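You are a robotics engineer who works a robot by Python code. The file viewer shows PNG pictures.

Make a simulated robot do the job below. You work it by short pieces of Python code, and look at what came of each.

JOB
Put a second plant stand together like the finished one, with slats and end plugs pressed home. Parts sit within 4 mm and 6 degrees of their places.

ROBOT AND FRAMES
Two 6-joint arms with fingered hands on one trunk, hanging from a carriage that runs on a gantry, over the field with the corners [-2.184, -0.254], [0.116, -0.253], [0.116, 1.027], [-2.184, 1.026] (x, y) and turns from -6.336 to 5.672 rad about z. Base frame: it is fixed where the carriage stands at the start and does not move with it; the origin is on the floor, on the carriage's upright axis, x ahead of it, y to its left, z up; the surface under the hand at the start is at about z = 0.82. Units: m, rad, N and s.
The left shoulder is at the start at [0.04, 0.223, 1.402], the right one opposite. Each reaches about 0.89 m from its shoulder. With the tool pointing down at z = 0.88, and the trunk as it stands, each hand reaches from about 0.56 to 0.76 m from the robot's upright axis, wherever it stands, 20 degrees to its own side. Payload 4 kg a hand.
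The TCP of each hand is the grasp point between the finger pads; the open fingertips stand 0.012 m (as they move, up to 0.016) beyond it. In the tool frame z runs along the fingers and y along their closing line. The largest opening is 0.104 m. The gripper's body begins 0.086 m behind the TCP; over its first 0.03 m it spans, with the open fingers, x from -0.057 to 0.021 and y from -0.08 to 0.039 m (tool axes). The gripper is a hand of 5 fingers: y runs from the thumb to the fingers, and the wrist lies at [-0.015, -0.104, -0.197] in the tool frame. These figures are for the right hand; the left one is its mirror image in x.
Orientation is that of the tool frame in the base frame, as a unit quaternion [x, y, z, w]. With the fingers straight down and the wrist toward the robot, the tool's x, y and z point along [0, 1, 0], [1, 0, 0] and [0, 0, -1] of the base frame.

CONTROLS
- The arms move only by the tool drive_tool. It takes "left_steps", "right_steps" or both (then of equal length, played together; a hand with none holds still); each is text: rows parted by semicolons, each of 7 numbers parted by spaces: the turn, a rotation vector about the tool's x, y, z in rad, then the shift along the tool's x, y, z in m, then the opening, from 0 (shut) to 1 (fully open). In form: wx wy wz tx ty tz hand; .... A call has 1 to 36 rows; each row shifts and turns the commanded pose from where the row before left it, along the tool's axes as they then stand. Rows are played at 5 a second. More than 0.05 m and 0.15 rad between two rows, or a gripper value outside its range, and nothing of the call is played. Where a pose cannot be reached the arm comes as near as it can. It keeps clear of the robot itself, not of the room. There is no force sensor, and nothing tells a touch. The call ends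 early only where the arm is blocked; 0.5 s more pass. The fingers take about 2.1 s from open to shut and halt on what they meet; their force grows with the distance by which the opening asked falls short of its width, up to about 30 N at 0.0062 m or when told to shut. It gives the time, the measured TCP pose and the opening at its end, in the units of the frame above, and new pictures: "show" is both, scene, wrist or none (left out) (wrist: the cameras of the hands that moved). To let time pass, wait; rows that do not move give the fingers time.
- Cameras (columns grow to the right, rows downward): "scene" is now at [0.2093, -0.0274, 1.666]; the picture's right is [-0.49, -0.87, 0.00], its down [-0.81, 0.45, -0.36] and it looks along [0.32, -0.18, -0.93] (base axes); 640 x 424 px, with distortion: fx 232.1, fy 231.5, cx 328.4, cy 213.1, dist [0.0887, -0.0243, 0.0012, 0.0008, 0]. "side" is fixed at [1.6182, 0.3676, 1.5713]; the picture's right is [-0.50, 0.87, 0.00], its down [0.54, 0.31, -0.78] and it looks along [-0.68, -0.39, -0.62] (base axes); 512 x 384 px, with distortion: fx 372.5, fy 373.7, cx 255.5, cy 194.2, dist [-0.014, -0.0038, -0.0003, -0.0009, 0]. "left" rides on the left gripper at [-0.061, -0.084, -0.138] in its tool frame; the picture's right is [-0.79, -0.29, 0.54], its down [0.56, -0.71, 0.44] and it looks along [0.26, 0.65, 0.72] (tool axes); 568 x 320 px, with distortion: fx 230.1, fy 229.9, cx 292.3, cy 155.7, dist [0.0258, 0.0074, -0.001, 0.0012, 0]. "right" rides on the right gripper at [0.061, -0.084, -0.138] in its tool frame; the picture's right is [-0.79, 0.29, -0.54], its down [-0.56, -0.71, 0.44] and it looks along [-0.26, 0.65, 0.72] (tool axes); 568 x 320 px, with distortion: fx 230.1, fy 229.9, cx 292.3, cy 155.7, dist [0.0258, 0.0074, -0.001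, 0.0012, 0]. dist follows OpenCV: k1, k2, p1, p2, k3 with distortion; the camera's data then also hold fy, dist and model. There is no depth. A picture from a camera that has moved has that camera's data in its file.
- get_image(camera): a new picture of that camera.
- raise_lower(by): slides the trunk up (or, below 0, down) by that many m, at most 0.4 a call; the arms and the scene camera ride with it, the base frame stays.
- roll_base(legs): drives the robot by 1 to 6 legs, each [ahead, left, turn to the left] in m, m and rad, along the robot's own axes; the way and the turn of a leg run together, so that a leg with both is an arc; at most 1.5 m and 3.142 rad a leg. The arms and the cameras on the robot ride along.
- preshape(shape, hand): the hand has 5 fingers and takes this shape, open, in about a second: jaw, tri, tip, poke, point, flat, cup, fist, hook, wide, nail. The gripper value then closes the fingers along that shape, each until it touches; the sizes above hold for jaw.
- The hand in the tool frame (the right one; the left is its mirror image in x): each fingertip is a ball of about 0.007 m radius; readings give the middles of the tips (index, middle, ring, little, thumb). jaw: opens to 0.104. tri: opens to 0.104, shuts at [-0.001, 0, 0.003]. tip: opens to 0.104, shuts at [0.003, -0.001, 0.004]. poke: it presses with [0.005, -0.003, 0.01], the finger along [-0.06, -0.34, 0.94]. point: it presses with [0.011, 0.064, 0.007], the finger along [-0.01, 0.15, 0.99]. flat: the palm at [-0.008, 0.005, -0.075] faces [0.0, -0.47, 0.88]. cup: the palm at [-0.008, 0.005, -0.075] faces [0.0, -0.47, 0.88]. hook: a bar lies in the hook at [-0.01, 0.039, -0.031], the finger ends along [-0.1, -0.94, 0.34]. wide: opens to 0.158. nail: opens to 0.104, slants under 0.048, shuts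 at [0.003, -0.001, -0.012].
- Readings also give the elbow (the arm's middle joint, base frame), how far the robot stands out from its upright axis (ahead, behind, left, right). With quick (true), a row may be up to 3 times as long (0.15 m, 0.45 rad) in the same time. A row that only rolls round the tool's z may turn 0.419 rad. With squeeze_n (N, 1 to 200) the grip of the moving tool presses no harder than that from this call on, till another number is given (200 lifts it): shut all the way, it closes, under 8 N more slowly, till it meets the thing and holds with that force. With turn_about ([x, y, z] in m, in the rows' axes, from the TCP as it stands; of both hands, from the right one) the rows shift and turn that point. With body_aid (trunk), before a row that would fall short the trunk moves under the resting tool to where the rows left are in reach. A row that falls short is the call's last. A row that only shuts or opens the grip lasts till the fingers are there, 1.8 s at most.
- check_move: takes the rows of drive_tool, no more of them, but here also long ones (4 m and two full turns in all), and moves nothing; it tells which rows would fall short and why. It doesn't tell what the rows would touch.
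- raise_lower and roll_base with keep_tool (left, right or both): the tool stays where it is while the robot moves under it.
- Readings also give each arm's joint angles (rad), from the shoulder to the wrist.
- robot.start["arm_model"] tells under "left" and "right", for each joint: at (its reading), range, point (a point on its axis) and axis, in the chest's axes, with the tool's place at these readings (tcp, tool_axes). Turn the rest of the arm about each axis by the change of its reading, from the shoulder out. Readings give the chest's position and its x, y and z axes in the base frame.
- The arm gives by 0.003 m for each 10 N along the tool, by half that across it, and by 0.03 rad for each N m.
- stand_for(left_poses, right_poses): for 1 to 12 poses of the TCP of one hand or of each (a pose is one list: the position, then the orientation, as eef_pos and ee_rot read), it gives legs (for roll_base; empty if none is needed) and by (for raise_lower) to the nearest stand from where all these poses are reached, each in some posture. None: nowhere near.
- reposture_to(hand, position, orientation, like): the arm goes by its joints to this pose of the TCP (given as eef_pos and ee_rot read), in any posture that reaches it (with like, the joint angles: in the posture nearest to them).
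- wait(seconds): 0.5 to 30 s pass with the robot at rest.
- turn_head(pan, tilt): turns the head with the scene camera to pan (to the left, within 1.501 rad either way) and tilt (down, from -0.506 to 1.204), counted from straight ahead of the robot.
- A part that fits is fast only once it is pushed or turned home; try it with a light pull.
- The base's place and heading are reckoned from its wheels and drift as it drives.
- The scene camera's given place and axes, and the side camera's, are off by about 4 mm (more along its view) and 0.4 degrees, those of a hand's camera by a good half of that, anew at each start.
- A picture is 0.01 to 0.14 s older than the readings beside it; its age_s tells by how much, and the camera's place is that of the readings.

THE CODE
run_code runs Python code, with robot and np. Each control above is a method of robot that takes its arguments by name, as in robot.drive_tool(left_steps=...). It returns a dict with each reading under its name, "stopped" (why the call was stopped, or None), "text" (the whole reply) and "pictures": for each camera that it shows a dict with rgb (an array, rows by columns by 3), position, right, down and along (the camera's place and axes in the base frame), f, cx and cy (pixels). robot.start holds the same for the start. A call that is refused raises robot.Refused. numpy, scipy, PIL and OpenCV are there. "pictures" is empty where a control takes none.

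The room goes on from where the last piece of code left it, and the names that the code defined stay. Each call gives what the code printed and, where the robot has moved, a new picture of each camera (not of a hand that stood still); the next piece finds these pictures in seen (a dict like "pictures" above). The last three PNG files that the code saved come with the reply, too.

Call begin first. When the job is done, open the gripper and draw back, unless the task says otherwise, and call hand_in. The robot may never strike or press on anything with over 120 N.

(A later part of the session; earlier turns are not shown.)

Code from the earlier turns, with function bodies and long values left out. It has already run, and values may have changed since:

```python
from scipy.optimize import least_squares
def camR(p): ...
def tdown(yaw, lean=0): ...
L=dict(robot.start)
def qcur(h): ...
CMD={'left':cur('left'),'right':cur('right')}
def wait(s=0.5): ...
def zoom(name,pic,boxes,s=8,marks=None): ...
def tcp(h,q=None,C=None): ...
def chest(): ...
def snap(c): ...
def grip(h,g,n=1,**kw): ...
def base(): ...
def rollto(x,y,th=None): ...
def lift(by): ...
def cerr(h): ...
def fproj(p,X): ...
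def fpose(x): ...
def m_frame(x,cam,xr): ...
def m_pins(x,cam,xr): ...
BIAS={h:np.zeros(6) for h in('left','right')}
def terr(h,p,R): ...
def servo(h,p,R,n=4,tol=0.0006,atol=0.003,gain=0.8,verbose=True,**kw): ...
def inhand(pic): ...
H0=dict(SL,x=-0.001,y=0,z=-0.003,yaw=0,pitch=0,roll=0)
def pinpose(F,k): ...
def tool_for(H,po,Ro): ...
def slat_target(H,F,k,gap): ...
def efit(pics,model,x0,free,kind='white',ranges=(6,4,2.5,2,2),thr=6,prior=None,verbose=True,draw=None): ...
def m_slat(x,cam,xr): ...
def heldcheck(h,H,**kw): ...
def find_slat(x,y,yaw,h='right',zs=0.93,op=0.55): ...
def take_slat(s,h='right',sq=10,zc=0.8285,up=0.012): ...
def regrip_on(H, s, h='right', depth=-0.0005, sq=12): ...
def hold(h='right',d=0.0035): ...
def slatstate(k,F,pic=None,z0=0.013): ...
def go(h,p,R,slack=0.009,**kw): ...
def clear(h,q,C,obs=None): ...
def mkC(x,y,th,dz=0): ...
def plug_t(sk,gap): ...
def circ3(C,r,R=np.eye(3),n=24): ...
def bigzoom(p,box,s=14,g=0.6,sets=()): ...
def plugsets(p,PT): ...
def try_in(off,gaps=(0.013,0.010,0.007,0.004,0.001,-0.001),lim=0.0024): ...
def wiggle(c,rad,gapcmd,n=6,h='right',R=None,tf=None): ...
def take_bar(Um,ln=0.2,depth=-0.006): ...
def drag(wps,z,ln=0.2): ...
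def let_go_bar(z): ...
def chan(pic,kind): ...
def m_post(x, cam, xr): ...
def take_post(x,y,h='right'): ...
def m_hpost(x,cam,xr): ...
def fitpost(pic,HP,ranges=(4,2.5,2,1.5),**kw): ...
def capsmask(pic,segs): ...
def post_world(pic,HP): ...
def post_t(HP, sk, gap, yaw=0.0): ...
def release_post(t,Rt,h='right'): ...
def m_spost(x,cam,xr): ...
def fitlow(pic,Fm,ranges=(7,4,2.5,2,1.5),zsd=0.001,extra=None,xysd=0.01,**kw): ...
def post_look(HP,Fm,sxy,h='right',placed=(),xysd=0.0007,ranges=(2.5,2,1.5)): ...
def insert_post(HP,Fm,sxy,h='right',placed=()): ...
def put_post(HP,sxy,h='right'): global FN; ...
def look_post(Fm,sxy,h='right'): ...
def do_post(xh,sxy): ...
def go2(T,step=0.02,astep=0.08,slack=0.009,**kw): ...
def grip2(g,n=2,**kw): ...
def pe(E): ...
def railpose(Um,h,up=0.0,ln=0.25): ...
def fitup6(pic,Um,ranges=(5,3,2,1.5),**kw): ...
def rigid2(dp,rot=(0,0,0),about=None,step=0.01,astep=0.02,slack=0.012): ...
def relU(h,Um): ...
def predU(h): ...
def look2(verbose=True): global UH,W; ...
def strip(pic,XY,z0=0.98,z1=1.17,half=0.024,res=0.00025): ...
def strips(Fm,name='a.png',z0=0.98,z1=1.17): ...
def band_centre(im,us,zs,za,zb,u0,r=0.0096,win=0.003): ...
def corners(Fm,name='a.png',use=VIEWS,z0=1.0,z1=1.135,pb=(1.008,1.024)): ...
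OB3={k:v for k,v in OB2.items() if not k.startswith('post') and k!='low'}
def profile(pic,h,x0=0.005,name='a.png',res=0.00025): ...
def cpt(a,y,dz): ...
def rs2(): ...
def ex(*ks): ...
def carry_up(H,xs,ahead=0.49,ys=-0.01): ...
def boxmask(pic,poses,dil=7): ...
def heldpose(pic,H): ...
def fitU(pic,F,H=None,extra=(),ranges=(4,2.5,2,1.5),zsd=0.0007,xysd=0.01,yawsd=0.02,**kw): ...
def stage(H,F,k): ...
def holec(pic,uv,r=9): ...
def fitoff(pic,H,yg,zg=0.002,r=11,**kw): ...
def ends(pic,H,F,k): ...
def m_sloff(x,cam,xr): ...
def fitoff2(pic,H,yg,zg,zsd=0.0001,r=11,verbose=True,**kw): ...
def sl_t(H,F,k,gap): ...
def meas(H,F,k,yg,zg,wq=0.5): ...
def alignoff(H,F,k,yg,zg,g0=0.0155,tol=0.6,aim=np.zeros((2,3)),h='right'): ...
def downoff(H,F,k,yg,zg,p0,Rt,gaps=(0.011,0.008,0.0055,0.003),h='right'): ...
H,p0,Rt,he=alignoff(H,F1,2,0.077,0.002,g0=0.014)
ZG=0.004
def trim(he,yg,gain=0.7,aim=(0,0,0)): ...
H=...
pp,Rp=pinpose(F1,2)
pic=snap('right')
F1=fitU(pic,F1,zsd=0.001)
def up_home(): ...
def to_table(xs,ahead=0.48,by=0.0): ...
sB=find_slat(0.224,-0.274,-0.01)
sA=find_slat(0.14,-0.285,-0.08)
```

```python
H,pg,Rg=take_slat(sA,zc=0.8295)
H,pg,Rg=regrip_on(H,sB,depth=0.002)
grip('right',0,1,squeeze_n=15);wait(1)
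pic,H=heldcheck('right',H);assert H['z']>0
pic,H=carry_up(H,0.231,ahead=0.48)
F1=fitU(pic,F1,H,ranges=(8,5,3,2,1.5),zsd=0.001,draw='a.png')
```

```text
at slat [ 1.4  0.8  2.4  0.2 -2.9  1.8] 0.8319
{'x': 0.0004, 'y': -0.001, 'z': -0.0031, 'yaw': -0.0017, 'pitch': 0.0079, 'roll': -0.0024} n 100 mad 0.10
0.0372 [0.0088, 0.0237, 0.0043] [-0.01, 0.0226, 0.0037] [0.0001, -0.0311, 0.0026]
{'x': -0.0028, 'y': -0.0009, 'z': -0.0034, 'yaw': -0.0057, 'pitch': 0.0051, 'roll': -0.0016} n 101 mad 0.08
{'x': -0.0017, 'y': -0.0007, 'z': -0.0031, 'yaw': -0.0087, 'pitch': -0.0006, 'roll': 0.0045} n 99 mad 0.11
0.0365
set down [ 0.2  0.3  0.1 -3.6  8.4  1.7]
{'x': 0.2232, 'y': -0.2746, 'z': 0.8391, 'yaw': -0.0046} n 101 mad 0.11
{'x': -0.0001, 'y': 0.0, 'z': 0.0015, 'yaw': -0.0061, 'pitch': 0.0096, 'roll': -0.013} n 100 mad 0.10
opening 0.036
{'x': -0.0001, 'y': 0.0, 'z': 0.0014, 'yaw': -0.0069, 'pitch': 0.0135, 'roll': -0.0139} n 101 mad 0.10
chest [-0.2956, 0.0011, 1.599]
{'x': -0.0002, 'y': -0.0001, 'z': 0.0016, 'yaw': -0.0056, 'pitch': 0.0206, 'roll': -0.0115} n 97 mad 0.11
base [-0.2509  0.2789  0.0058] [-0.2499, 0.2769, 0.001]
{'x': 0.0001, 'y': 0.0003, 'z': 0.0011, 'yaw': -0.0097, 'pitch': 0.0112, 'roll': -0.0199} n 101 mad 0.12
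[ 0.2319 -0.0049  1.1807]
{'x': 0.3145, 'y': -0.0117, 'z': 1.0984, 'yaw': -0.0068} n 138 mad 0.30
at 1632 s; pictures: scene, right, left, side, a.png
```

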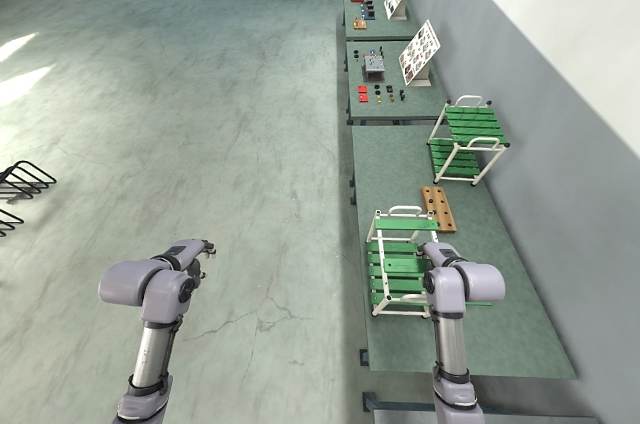

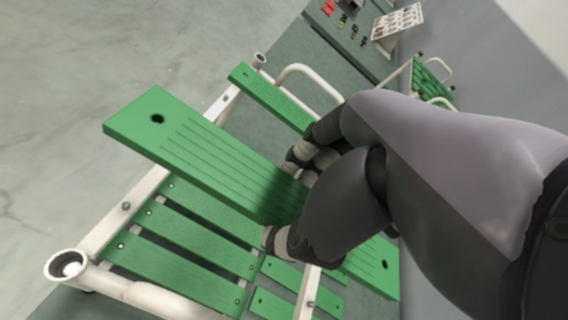

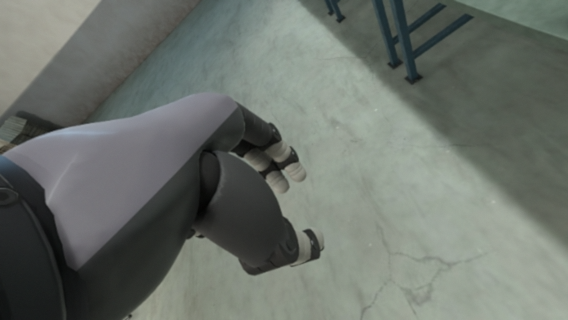

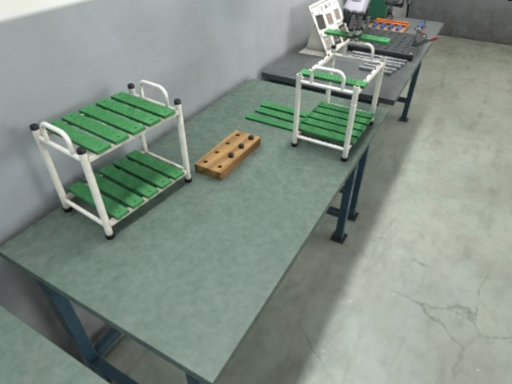

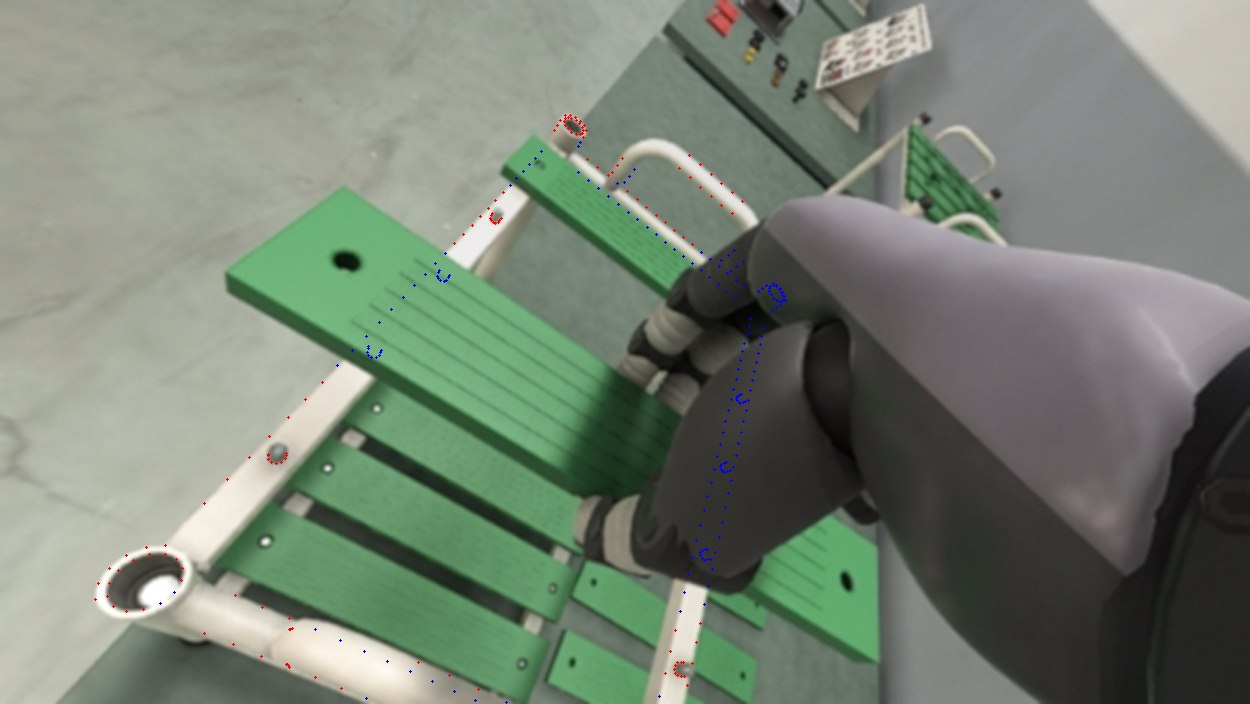

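```python
pt,Rt=slat_target(H,F1,-1.5,0.035);go('right',pt,Rt,step=0.012);wait(0.5)
pic,H=heldcheck('right',H);F1=fitU(pic,F1,H,zsd=0.001)
s,F1,pic=stage(H,F1,-1.5)
print(pinpose(F1,-1.5)[0])
o,Rs=fpose(s);oF,RF=fpose(F1);relF=(Rs.T@(oF-o),F1['yaw']-s['yaw'])
go('right',[o[0],o[1],1.125],tdown(0),step=0.015)
b=base();rollto(b[0]-0.015,b[1]+0.068);rs2();wait(0.5);pic=snap('right')
s=efit([pic],m_slat,s,['x','y','z','yaw'],kind='green',ranges=(9,6,4,3,2),prior={'z':0.0005})
o,Rs=fpose(s);YG=0.072
Hd=dict(H0,x=-0.0005,y=-YG,z=0.002);pg,Rg=tool_for(Hd,o,Rs)
go('right',pg+[0,0,0.022],Rg,step=0.01);wait(0.5);pic=snap('right')
s=efit([pic],m_slat,s,['x','y','z','yaw'],kind='green',ranges=(4,3,2),prior={'z':0.0005})
o,Rs=fpose(s);c=o+Rs@relF[0];F2=dict(F1,x=c[0],y=c[1],z=c[2],yaw=s['yaw']+relF[1]);print({k:round(F2[k],4) for k in('x','y','z','yaw')})
Fq=fitU(pic,F2,extra=[fpose(s)],zsd=0.001,draw='a.png')
```

```text
{'x': 0.0001, 'y': 0.0002, 'z': 0.0011, 'yaw': -0.0094, 'pitch': 0.011, 'roll': -0.0192} n 101 mad 0.13
{'x': 0.3147, 'y': -0.0117, 'z': 1.0978, 'yaw': -0.0086} n 126 mad 0.28
staged [ 0.1  0.4  1.5 -2.8 -3.4 -2.5]
{'x': 0.2297, 'y': -0.01, 'z': 1.0918, 'yaw': 0.0143} n 102 mad 0.17
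{'x': 0.3147, 'y': -0.0106, 'z': 1.0979, 'yaw': -0.008} n 125 mad 0.22
[ 0.2308 -0.0099  1.0817]
base [-0.2659  0.3459  0.0057] [-0.2685, 0.3462, 0.007]
{'x': 0.2302, 'y': -0.0107, 'z': 1.0939, 'yaw': 0.0164} n 90 mad 0.14
{'x': 0.2306, 'y': -0.0116, 'z': 1.0943, 'yaw': 0.0173} n 92 mad 0.17
{'x': np.float64(0.3156), 'y': np.float64(-0.0119), 'z': np.float64(1.1004), 'yaw': np.float64(-0.005)}
{'x': 0.3156, 'y': -0.0118, 'z': 1.1003, 'yaw': -0.0079} n 106 mad 0.20
at 1646 s; pictures: scene, right, left, side, a.png
```

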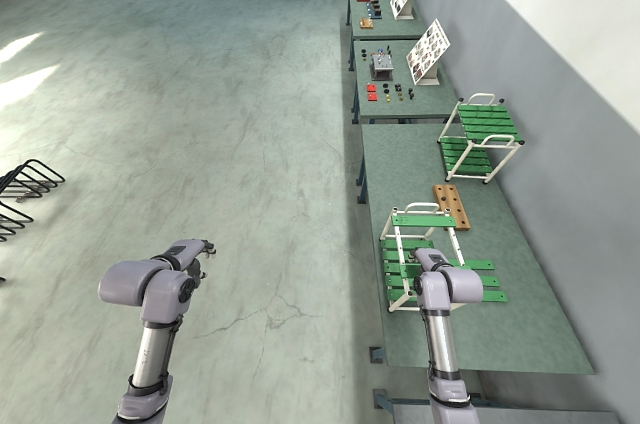

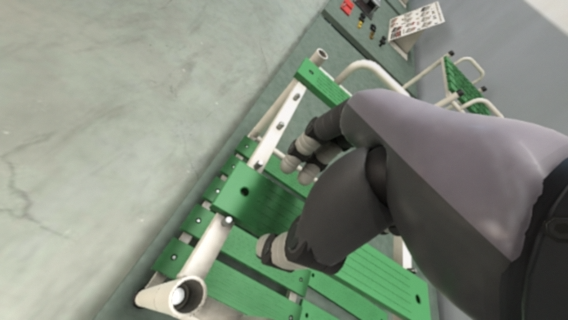

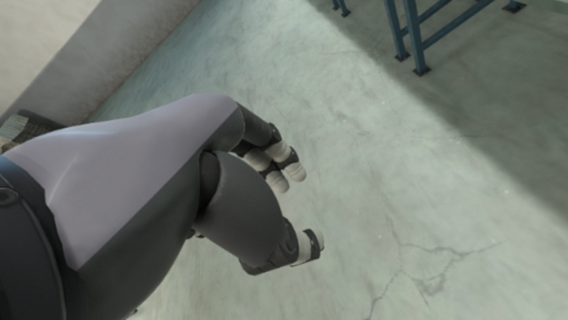

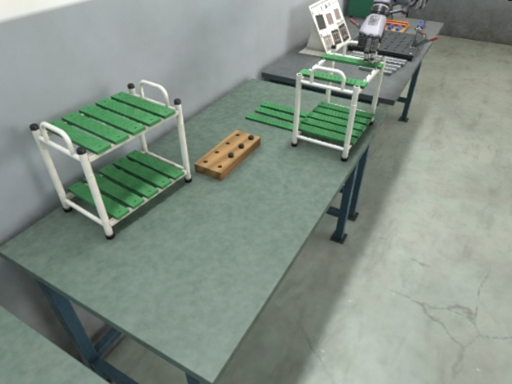

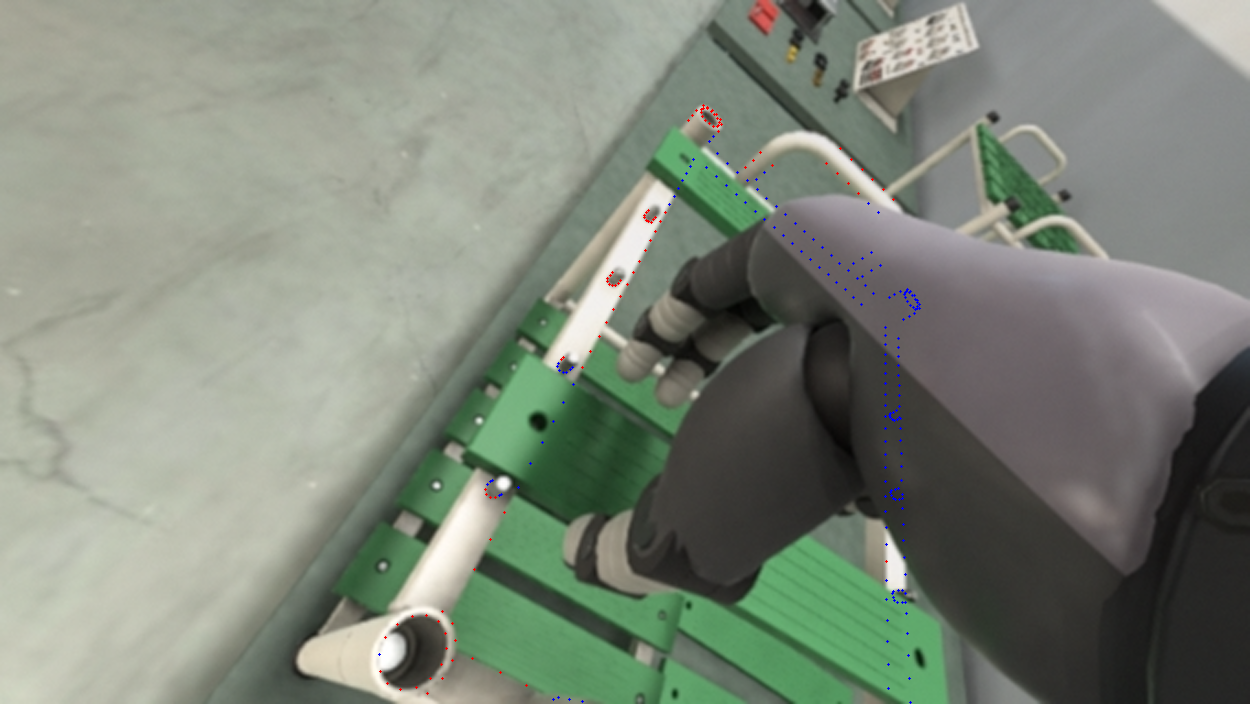

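```python
F1=dict(Fq,yaw=-0.007)
o,Rs=fpose(s);pg,Rg=tool_for(Hd,o,Rs)
servo('right',pg+[0,0,0.012],Rg,n=3,gain=0.6,tol=0.0008,atol=0.005,step=0.004,verbose=False)
go('right',pg,Rg,step=0.003);wait(0.5);print((terr('right',pg,Rg)*1000).round(1))
grip('right',0,3,squeeze_n=15);hold('right',0.0055);wait(0.5)
ZG=s['z']-tcp('right')[0][2];print('ZG',ZG,L['right_fingertips'])
pic=snap('right');H=fitoff2(pic,Hd,YG,ZG);print(ends(pic,H,F1,-1.5).round(1).tolist())
go('right',pg+[0,0,0.008],Rg,step=0.002);wait(0.5)
pic=snap('right');H=fitoff2(pic,H,YG,ZG);print(ends(pic,H,F1,-1.5).round(1).tolist())
go('right',pg+[0,0,0.018],Rg,step=0.002);wait(0.5)
pic=snap('right');H=fitoff2(pic,H,YG,ZG,draw='a.png');print(ends(pic,H,F1,-1.5).round(1).tolist(),L['right_opening'])
```

```text
[ 1.4 -1.   0.3  0.7 -1.6  4.4]
hold 0.036 0.0327
ZG 0.0016877246934217105 [[0.0083, 0.0252, 0.004], [-0.0099, 0.0255, 0.0045], [-0.0269, -0.0052, -0.0656], [-0.0434, -0.0073, -0.0713], [0.0003, -0.0267, 0.0032]]
holes [-0.0006  0.0012 -0.0094 -0.0047]
{'x': -0.0007, 'y': 0.0012, 'z': 0.0017, 'yaw': -0.0078, 'roll': -0.0026, 'pitch': 0.0179} n 73 mad 0.13
[[-2.4, -0.4, 0.3], [1.8, -0.3, 0.7]]
holes [-0.0006  0.0011 -0.0135  0.0447]
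{'x': -0.0006, 'y': 0.001, 'z': 0.0016, 'yaw': -0.012, 'roll': 0.0459, 'pitch': 0.0194} n 82 mad 0.18
[[-2.9, 1.6, 10.1], [0.3, 1.8, 0.3]]
holes [-0.0005  0.0009 -0.0145  0.0729]
{'x': 0.0011, 'y': 0.0, 'z': -0.0013, 'yaw': -0.0216, 'roll': 0.0614, 'pitch': -0.0004} n 86 mad 0.13
[[-1.2, -0.3, 17.4], [0.3, 0.1, 4.6]] 0.0339
at 1658 s; pictures: scene, right, side, a.png
```

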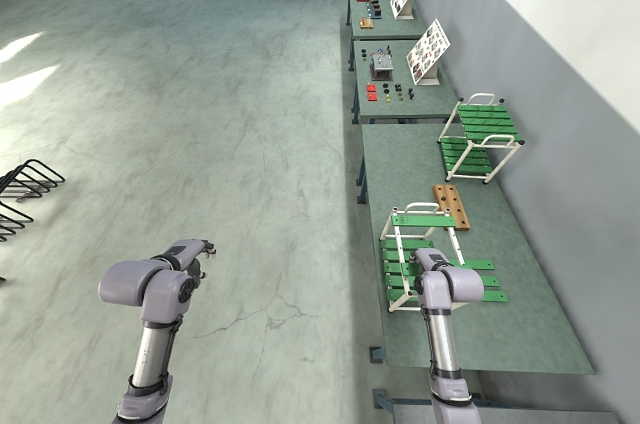

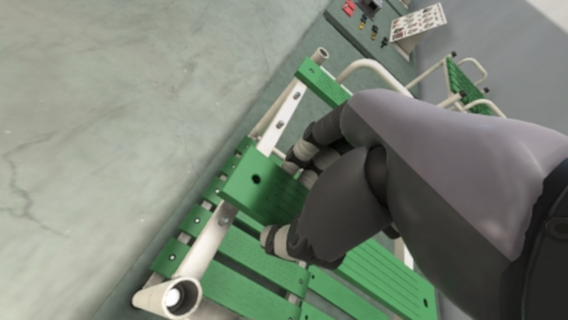

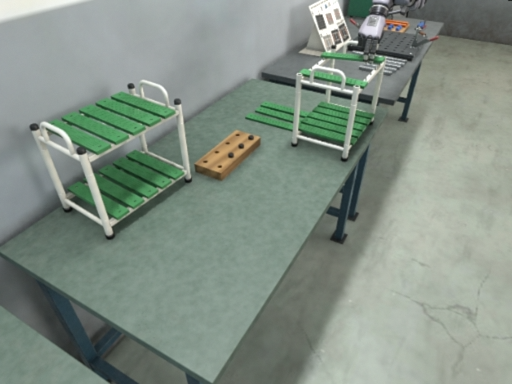

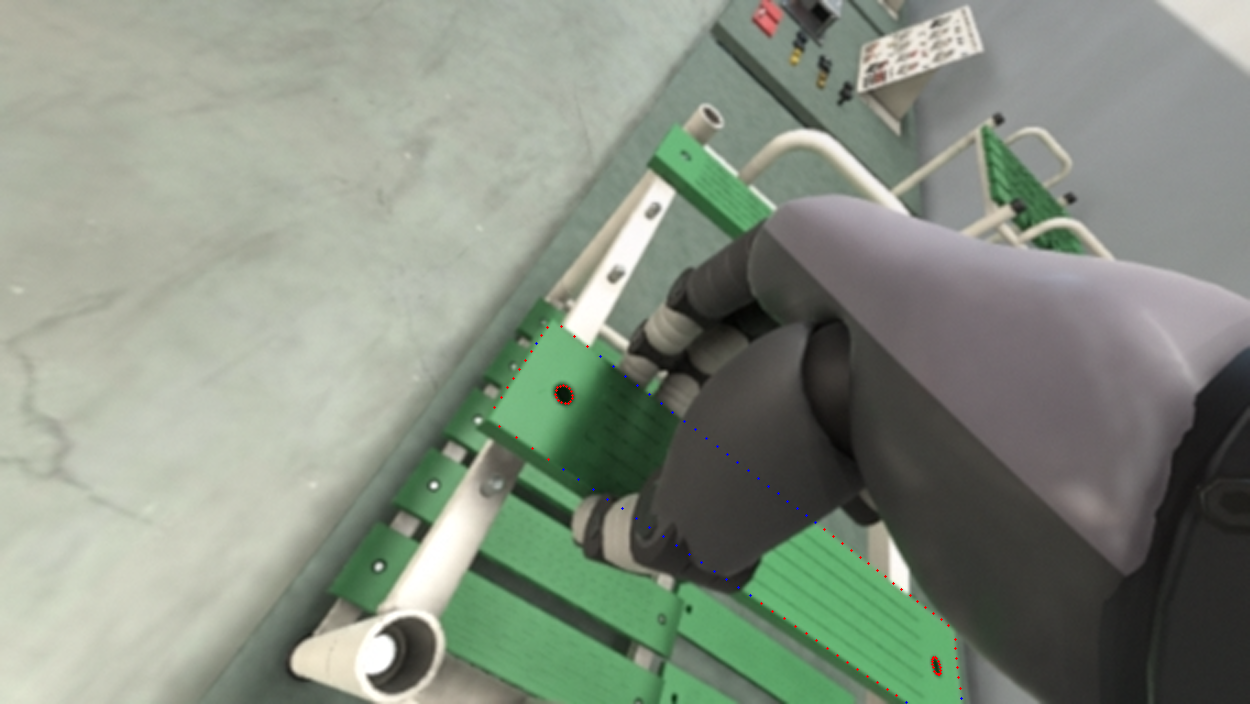

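```python
def fitoff2(pic,H,yg,zg,r=11,verbose=True,**kw):
    q=inhand(pic);q['_R']=camR(q);o,R=fpose(H)
    hs=[holec(pic,fproj(q,(o+R@[0,sg*0.1,-0.001])[None])[0],r) for sg in(1,-1)]
    def res(v):
        o,R=fpose(dict(H,x=v[0],y=v[1],z=zg,yaw=v[2],roll=v[3],pitch=0))
        return (fproj(q,np.array([o+R@[0,sg*0.1-yg,-0.0005] for sg in(1,-1)]))-np.array(hs)).ravel()
    v=least_squares(res,[0,0,H['yaw'],H['roll']],x_scale=0.001).x
    G=efit([q],m_sloff,dict(H,x=v[0],y=v[1],z=zg,yaw=v[2],roll=v[3],pitch=0.01,yg=yg),['x','y','yaw','roll','pitch'],kind='green',ranges=(3,2,1.5),prior={'pitch':0.01},verbose=verbose,**kw)
    o,R=fpose(G);c=o-R@[0,yg,0];return dict(G,x=c[0],y=c[1],z=c[2])
H=fitoff2(pic,H,YG,ZG)
for i in range(3):
    pt,Rt=sl_t(H,F1,-1.5,0.018);go('right',pt,Rt,step=0.003,astep=0.015);wait(1.5)
    pic=snap('right');H=fitoff2(pic,H,YG,ZG);print(ends(pic,H,F1,-1.5).round(1).tolist(),L['right_opening'])
```

```text
{'x': -0.0006, 'y': 0.0005, 'yaw': -0.012, 'roll': 0.0753, 'pitch': 0.0163} n 85 mad 0.17
{'x': -0.0006, 'y': 0.0004, 'yaw': -0.0122, 'roll': 0.0778, 'pitch': 0.0164} n 85 mad 0.13
[[1.0, 0.2, 18.9], [1.1, 0.2, 18.8]] 0.0339
{'x': -0.0006, 'y': 0.0004, 'yaw': -0.0125, 'roll': 0.0775, 'pitch': 0.016} n 85 mad 0.15
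[[1.1, 0.2, 18.9], [1.1, 0.2, 18.9]] 0.0339
{'x': -0.0006, 'y': 0.0004, 'yaw': -0.0125, 'roll': 0.0776, 'pitch': 0.0161} n 85 mad 0.16
[[1.1, 0.2, 18.9], [1.1, 0.2, 18.9]] 0.0339
at 1664 s; pictures: scene, right, side
```

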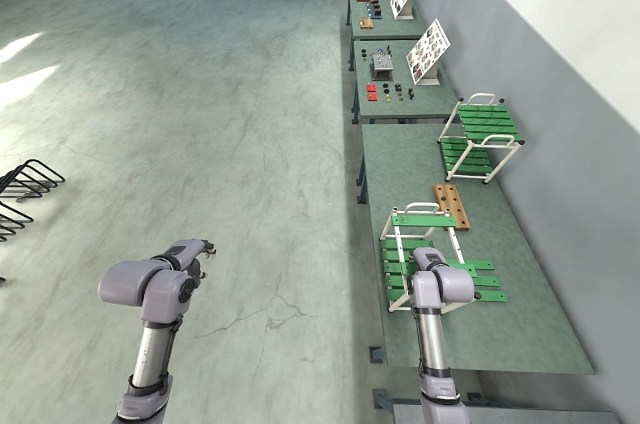

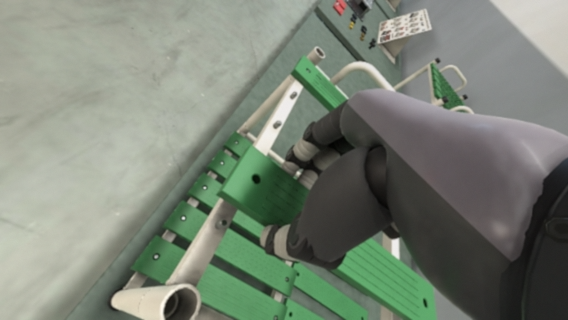

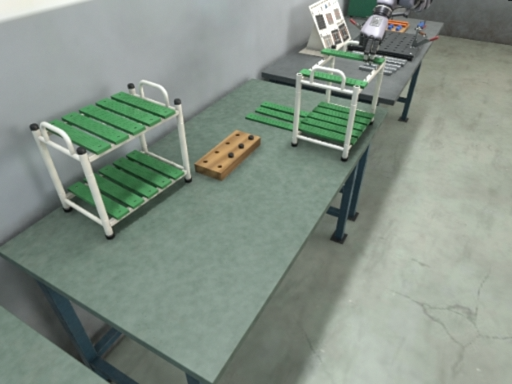

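```python
pt,Rt=sl_t(H,F1,-2,0.018);go('right',pt,Rt,step=0.004);wait(0.5)
pic,H,he=meas(H,F1,-2,YG,ZG);print(he.round(1).tolist(),cerr('right'));Fq=fitU(pic,F1,H,zsd=0.0003,yawsd=0.002)
H,p0,Rt,he=alignoff(H,F1,-2,YG,ZG,g0=0.0145,tol=0.7)
H,he,pic=downoff(H,F1,-2,YG,ZG,p0,Rt,gaps=(0.0105,0.008,0.0055,0.003))
zoom('b.png',pic,[(205,125,315,235),(390,260,470,320)],7)
```

```text
[[0.4, -0.1, 19.5], [0.7, -0.1, 19.3]] [-0.1  0.2  1.5  0.6 -0.4 -2.4]
{'x': 0.3156, 'y': -0.0112, 'z': 1.1004, 'yaw': -0.0078} n 127 mad 0.24
 al [[-0.1, 0.9, 14.9], [0.1, 0.9, 14.6]]
 al [[1.2, 0.8, 15.6], [1.1, 0.8, 15.6]]
 al [[1.2, -0.7, 15.6], [1.1, -0.7, 15.5]]
 al [[-0.2, -0.2, 14.0], [0.0, -0.2, 13.5]]
 gap 0.0105 [[-0.2, -0.2, 10.1], [-0.0, -0.2, 9.4]] [ 0.   0.5  1.   1.   3.2 -2.9] 0.0339
 gap 0.008 [[0.1, -0.4, 7.4], [0.3, -0.4, 6.2]] [ 0.4  0.5  0.7  0.9  3.2 -2.3] 0.0339
 gap 0.0055 [[-0.3, -0.2, 5.2], [-0.6, -0.2, 6.5]] [-0.2  0.6  1.1 -1.1  4.2 -2.9] 0.034
 gap 0.003 [[-0.4, 0.1, 3.1], [-0.5, 0.1, 4.4]] [-0.2  1.1  1.2  0.8  5.3 -2.1] 0.034
at 1678 s; pictures: scene, right, side, b.png
```

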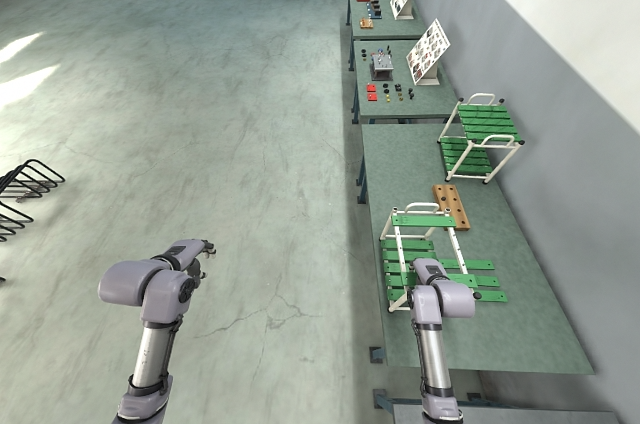

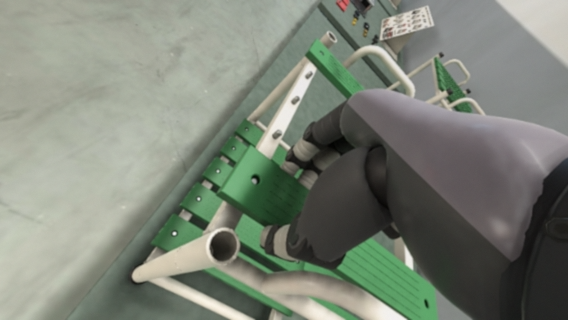

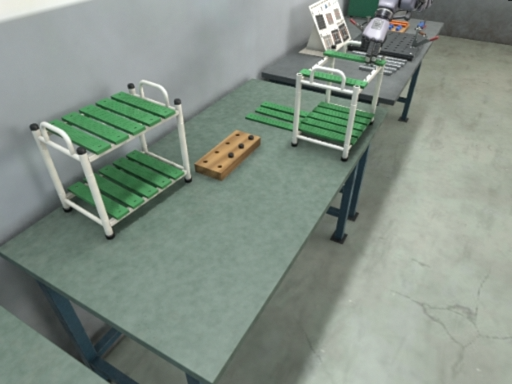

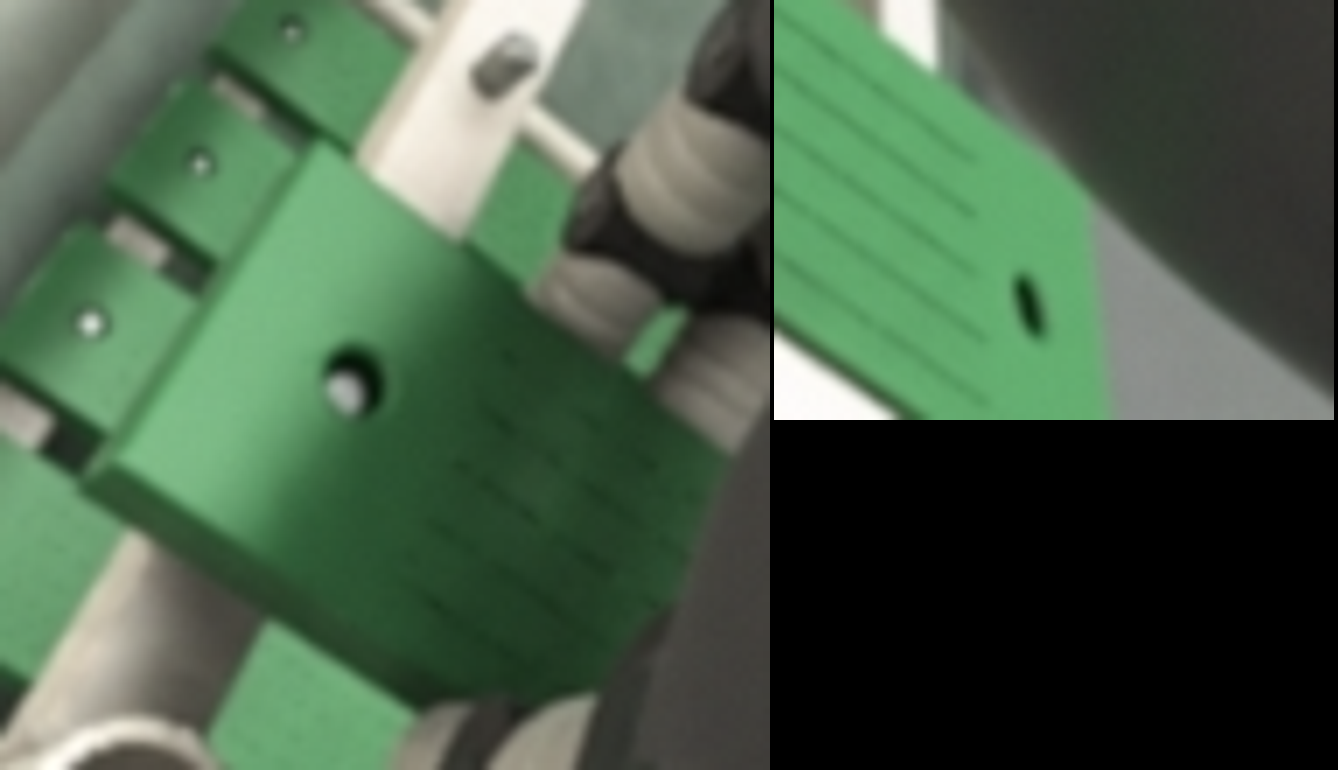

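```python
grip('right',0.42,2,squeeze_n=200)
go('right',p0+[0.001,0,0.010],Rt,step=0.003,slack=0.015);go('right',p0+[0.003,0,0.03],Rt,step=0.006,slack=0.015)
go('right',p0+[0.025,0,0.055],Rt,step=0.01,slack=0.015);BIAS['right'][:]=0
pp,Rp=pinpose(F1,-2)
go('right',pp+[0.012,0.0,0.085],tdown(0),step=0.015);wait(0.5)
pic=snap('right');F1=dict(F1,covered=(2,-2));F1=fitU(pic,F1,zsd=0.001);e=slatstate(-2,F1,pic,z0=0.0105)
zoom('b.png',pic,[(90,130,260,280),(280,220,380,320)],4)
assert np.abs(e).max()<3
to_table(0.33,0.475)
sB=find_slat(0.29,-0.268,-0.04)
sA=find_slat(0.359,-0.273,0.0)
print(clear('right',qcur('right'),chest(),ex('table')))
```

```text
{'x': 0.3149, 'y': -0.0125, 'z': 1.0992, 'yaw': -0.0078} n 129 mad 0.16
rests [[0.5, 0.7, -1.3], [-0.2, 0.7, 0.8]] 77 0.11
base [-0.2665 -0.0063  0.0038] [-0.2657, -0.0074, 0.006]
base [-0.1452 -0.0003 -0.0022] [-0.1463, 0.0012, 0.002]
clear (0.071, 'stand')
chest [-0.1435, -0.0007, 1.4213]
{'x': 0.2887, 'y': -0.2682, 'z': 0.8303, 'yaw': -0.0444} n 102 mad 0.13
{'x': 0.3577, 'y': -0.2746, 'z': 0.8292, 'yaw': 0.0033} n 102 mad 0.14
(0.063, 'stand')
at 1706 s; pictures: scene, right, left, side, b.png
```

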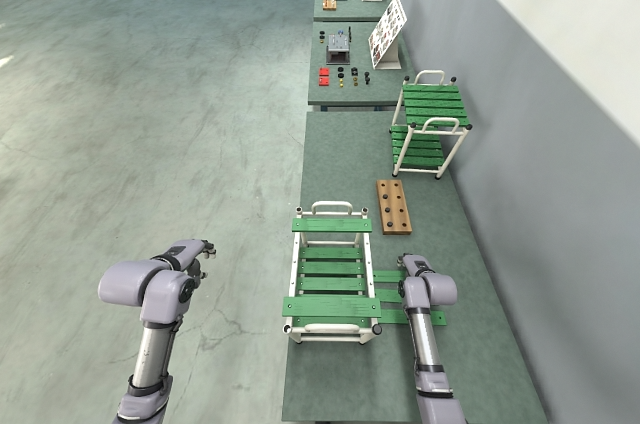

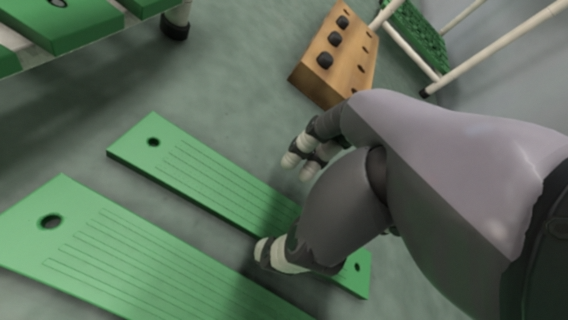

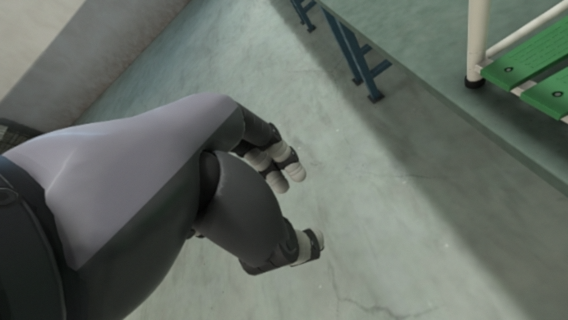

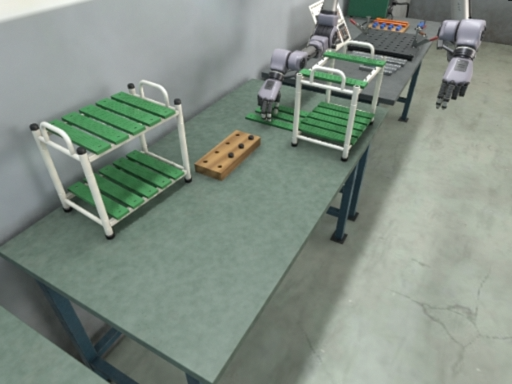

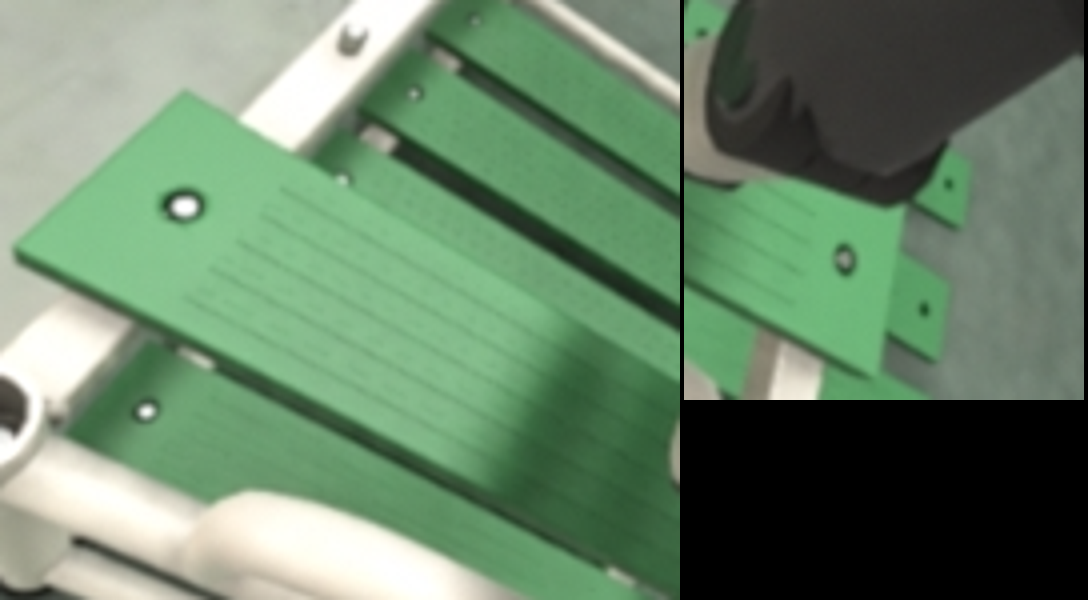

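```python
H,pg,Rg=take_slat(sA,zc=0.8295)
H,pg,Rg=regrip_on(H,sB,depth=0.002)
grip('right',0,1,squeeze_n=15);wait(1)
pic,H=heldcheck('right',H);assert H['z']>0
pic,H=carry_up(H,0.345,ahead=0.485)
F1=fitU(pic,F1,H,ranges=(8,5,3,2,1.5),zsd=0.001)
pt,Rt=slat_target(H,F1,0.5,0.035);go('right',pt,Rt,step=0.012);wait(0.5)
pic,H=heldcheck('right',H);F1=fitU(pic,F1,H,zsd=0.001,draw='a.png')
```

```text
at slat [ 1.   0.5  2.8 -0.3  0.   0.9] 0.8323
{'x': 0.0009, 'y': -0.0002, 'z': -0.0032, 'yaw': -0.0038, 'pitch': 0.0085, 'roll': -0.0026} n 101 mad 0.08
0.0436 [0.0081, 0.0278, 0.0044] [-0.0099, 0.0228, 0.0044] [-0.0012, -0.0349, 0.0024]
{'x': -0.0048, 'y': -0.0006, 'z': -0.0034, 'yaw': -0.0077, 'pitch': 0.009, 'roll': -0.0066} n 102 mad 0.09
{'x': -0.0048, 'y': -0.0002, 'z': -0.0037, 'yaw': -0.0107, 'pitch': 0.0245, 'roll': 0.0153} n 102 mad 0.10
0.0331
set down [-0.4  0.1  0.1 -1.1  1.8  3.2]
{'x': 0.2876, 'y': -0.2682, 'z': 0.8398, 'yaw': -0.048} n 102 mad 0.18
{'x': -0.0009, 'y': -0.0007, 'z': 0.0019, 'yaw': 0.0006, 'pitch': 0.0098, 'roll': 0.0049} n 99 mad 0.11
opening 0.0345
{'x': -0.0009, 'y': -0.0006, 'z': 0.0021, 'yaw': 0.0012, 'pitch': 0.0106, 'roll': -0.0047} n 99 mad 0.09
chest [-0.1432, -0.0001, 1.599]
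{'x': -0.001, 'y': -0.0003, 'z': 0.0019, 'yaw': -0.012, 'pitch': 0.0027, 'roll': -0.0108} n 98 mad 0.10
base [-0.1439  0.2706  0.0086] [-0.1466, 0.2707, 0.012]
{'x': -0.0006, 'y': -0.0004, 'z': 0.0017, 'yaw': -0.0033, 'pitch': 0.0088, 'roll': -0.0068} n 88 mad 0.12
[ 0.3448 -0.0102  1.1799]
{'x': 0.3147, 'y': -0.0113, 'z': 1.1, 'yaw': -0.0069} n 89 mad 0.30
{'x': -0.0006, 'y': -0.0005, 'z': 0.0018, 'yaw': -0.0026, 'pitch': 0.0065, 'roll': -0.005} n 100 mad 0.12
{'x': 0.3147, 'y': -0.0115, 'z': 1.1001, 'yaw': -0.0073} n 85 mad 0.46
at 1737 s; pictures: scene, right, left, side, a.png
```

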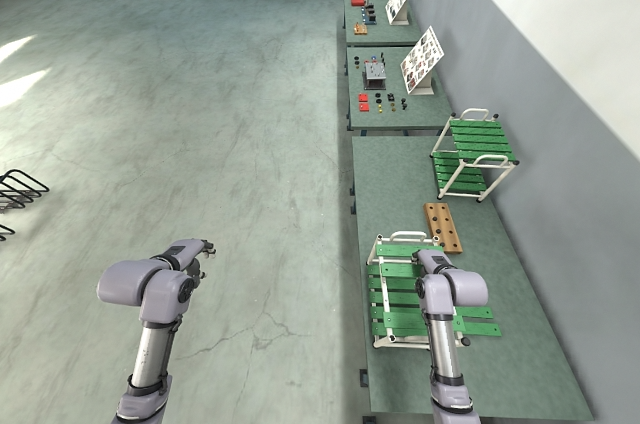

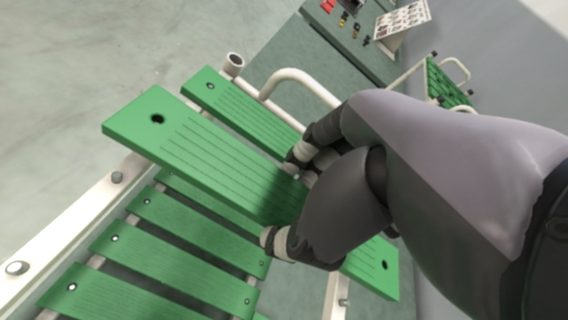

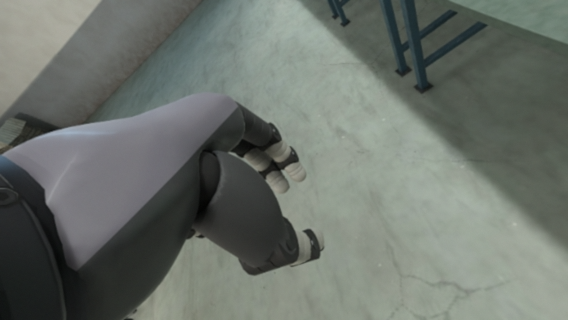

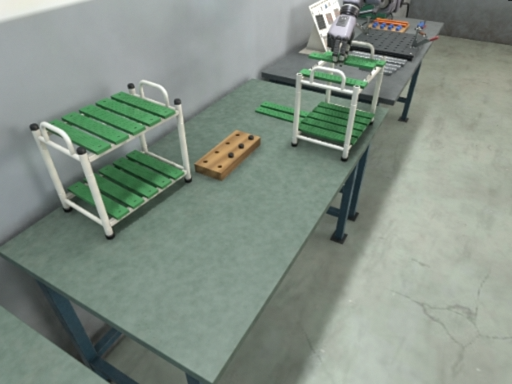

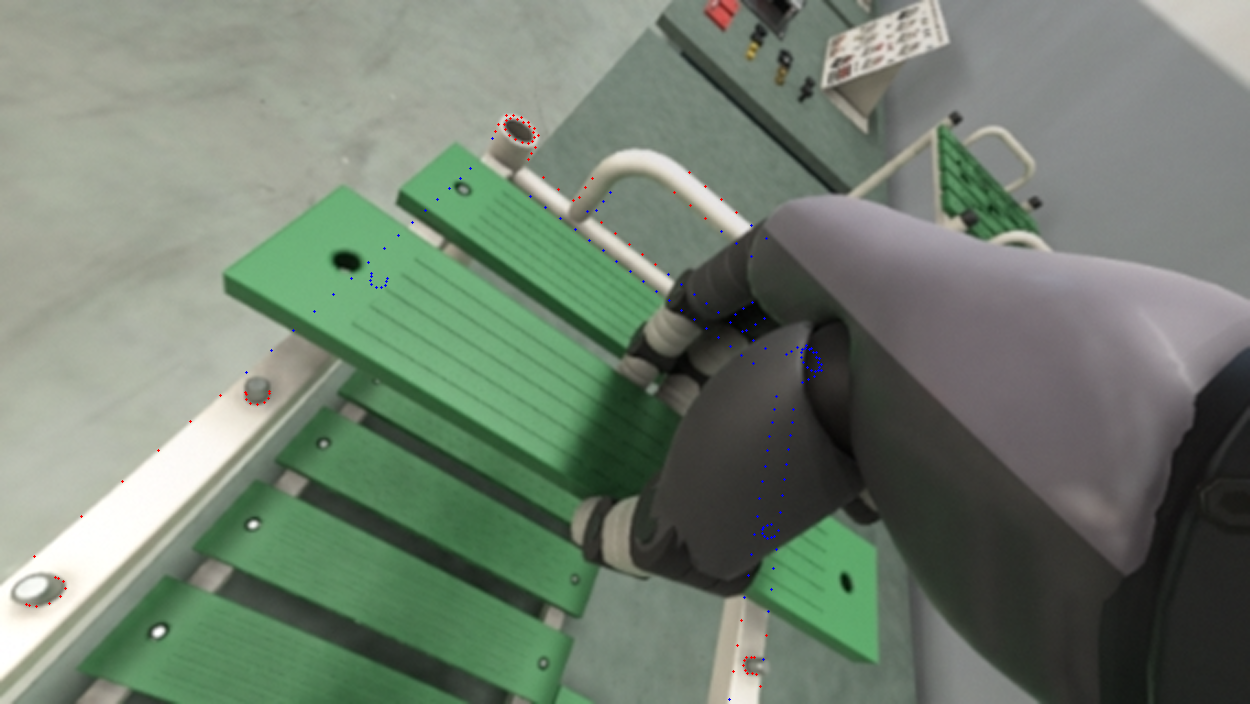

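```python
def m_up2(x,cam,xr): return m_frame(x,cam,xr)[:-4]+m_pins(x,cam,xr)
def fitU(pic,F,H=None,extra=(),ranges=(4,2.5,2,1.5),zsd=0.0007,xysd=0.01,yawsd=0.02,model=None,**kw):
    poses=list(extra)+([heldpose(pic,H)] if H is not None else [])
    for k in F.get('covered',()):
        pp,Rp=pinpose(F,k);poses.append((pp+[0,0,0.0098],Rp))
    return efit([dict(pic,mask=boxmask(pic,poses))],model or m_up2,F,['x','y','z','yaw'],ranges=ranges,prior={'z':zsd,'x':xysd,'y':xysd,'yaw':yawsd},**kw)
_meas_off=meas
def meas(H,F,k,yg,zg,wq=0.6):
    if yg!=0: return _meas_off(H,F,k,yg,zg)
    pic,H=heldcheck('right',H,ranges=(5,3,2),verbose=False)
    Fq=fitU(pic,F,H,zsd=0.0005,yawsd=0.002,xysd=0.002,verbose=False);e=ends(pic,H,F,k)
    if Fq['_n']>24 and Fq['_mad']<0.4: e=(1-wq)*e+wq*ends(pic,H,Fq,k)
    else: print('weak',Fq['_n'],Fq['_mad'])
    return pic,H,e
def regrip_stage(s,depth=-0.0008):
    o,Rs=fpose(s);Hd=dict(H0,x=-0.0005,y=0,z=depth);pg,Rg=tool_for(Hd,o,Rs)
    servo('right',pg+[0,0,0.004],Rg,n=2,gain=0.6,tol=0.0008,atol=0.005,step=0.004,verbose=False)
    servo('right',pg,Rg,n=2,gain=0.6,tol=0.0008,atol=0.005,step=0.002,verbose=False)
    grip('right',0,3,squeeze_n=12);hold('right',0.004)
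    go('right',pg+[0,0,0.017],Rg,step=0.003);wait(1.0)
    return heldcheck('right',Hd,ranges=(6,4,2,2))
s,F1,pic=stage(H,F1,0.5)
pic,H=regrip_stage(s)
print(ends(pic,H,F1,0.5).round(1).tolist());F1=fitU(pic,F1,H,draw='a.png')
```

```text
staged [-0.2 -1.2 -0.2 -1.   1.3 -1.6]
{'x': 0.3426, 'y': -0.0128, 'z': 1.0934, 'yaw': -0.0039} n 102 mad 0.15
{'x': 0.3143, 'y': -0.0113, 'z': 1.0997, 'yaw': -0.0066} n 64 mad 0.17
hold 0.0349 0.0327
{'x': -0.001, 'y': -0.0013, 'z': -0.001, 'yaw': -0.0041, 'pitch': 0.0029, 'roll': -0.0009} n 101 mad 0.12
[[-1.0, -2.6, 16.5], [-1.8, -2.6, 16.6]]
{'x': 0.314, 'y': -0.0119, 'z': 1.0993, 'yaw': -0.0074} n 66 mad 0.25
at 1754 s; pictures: scene, right, side, a.png
```

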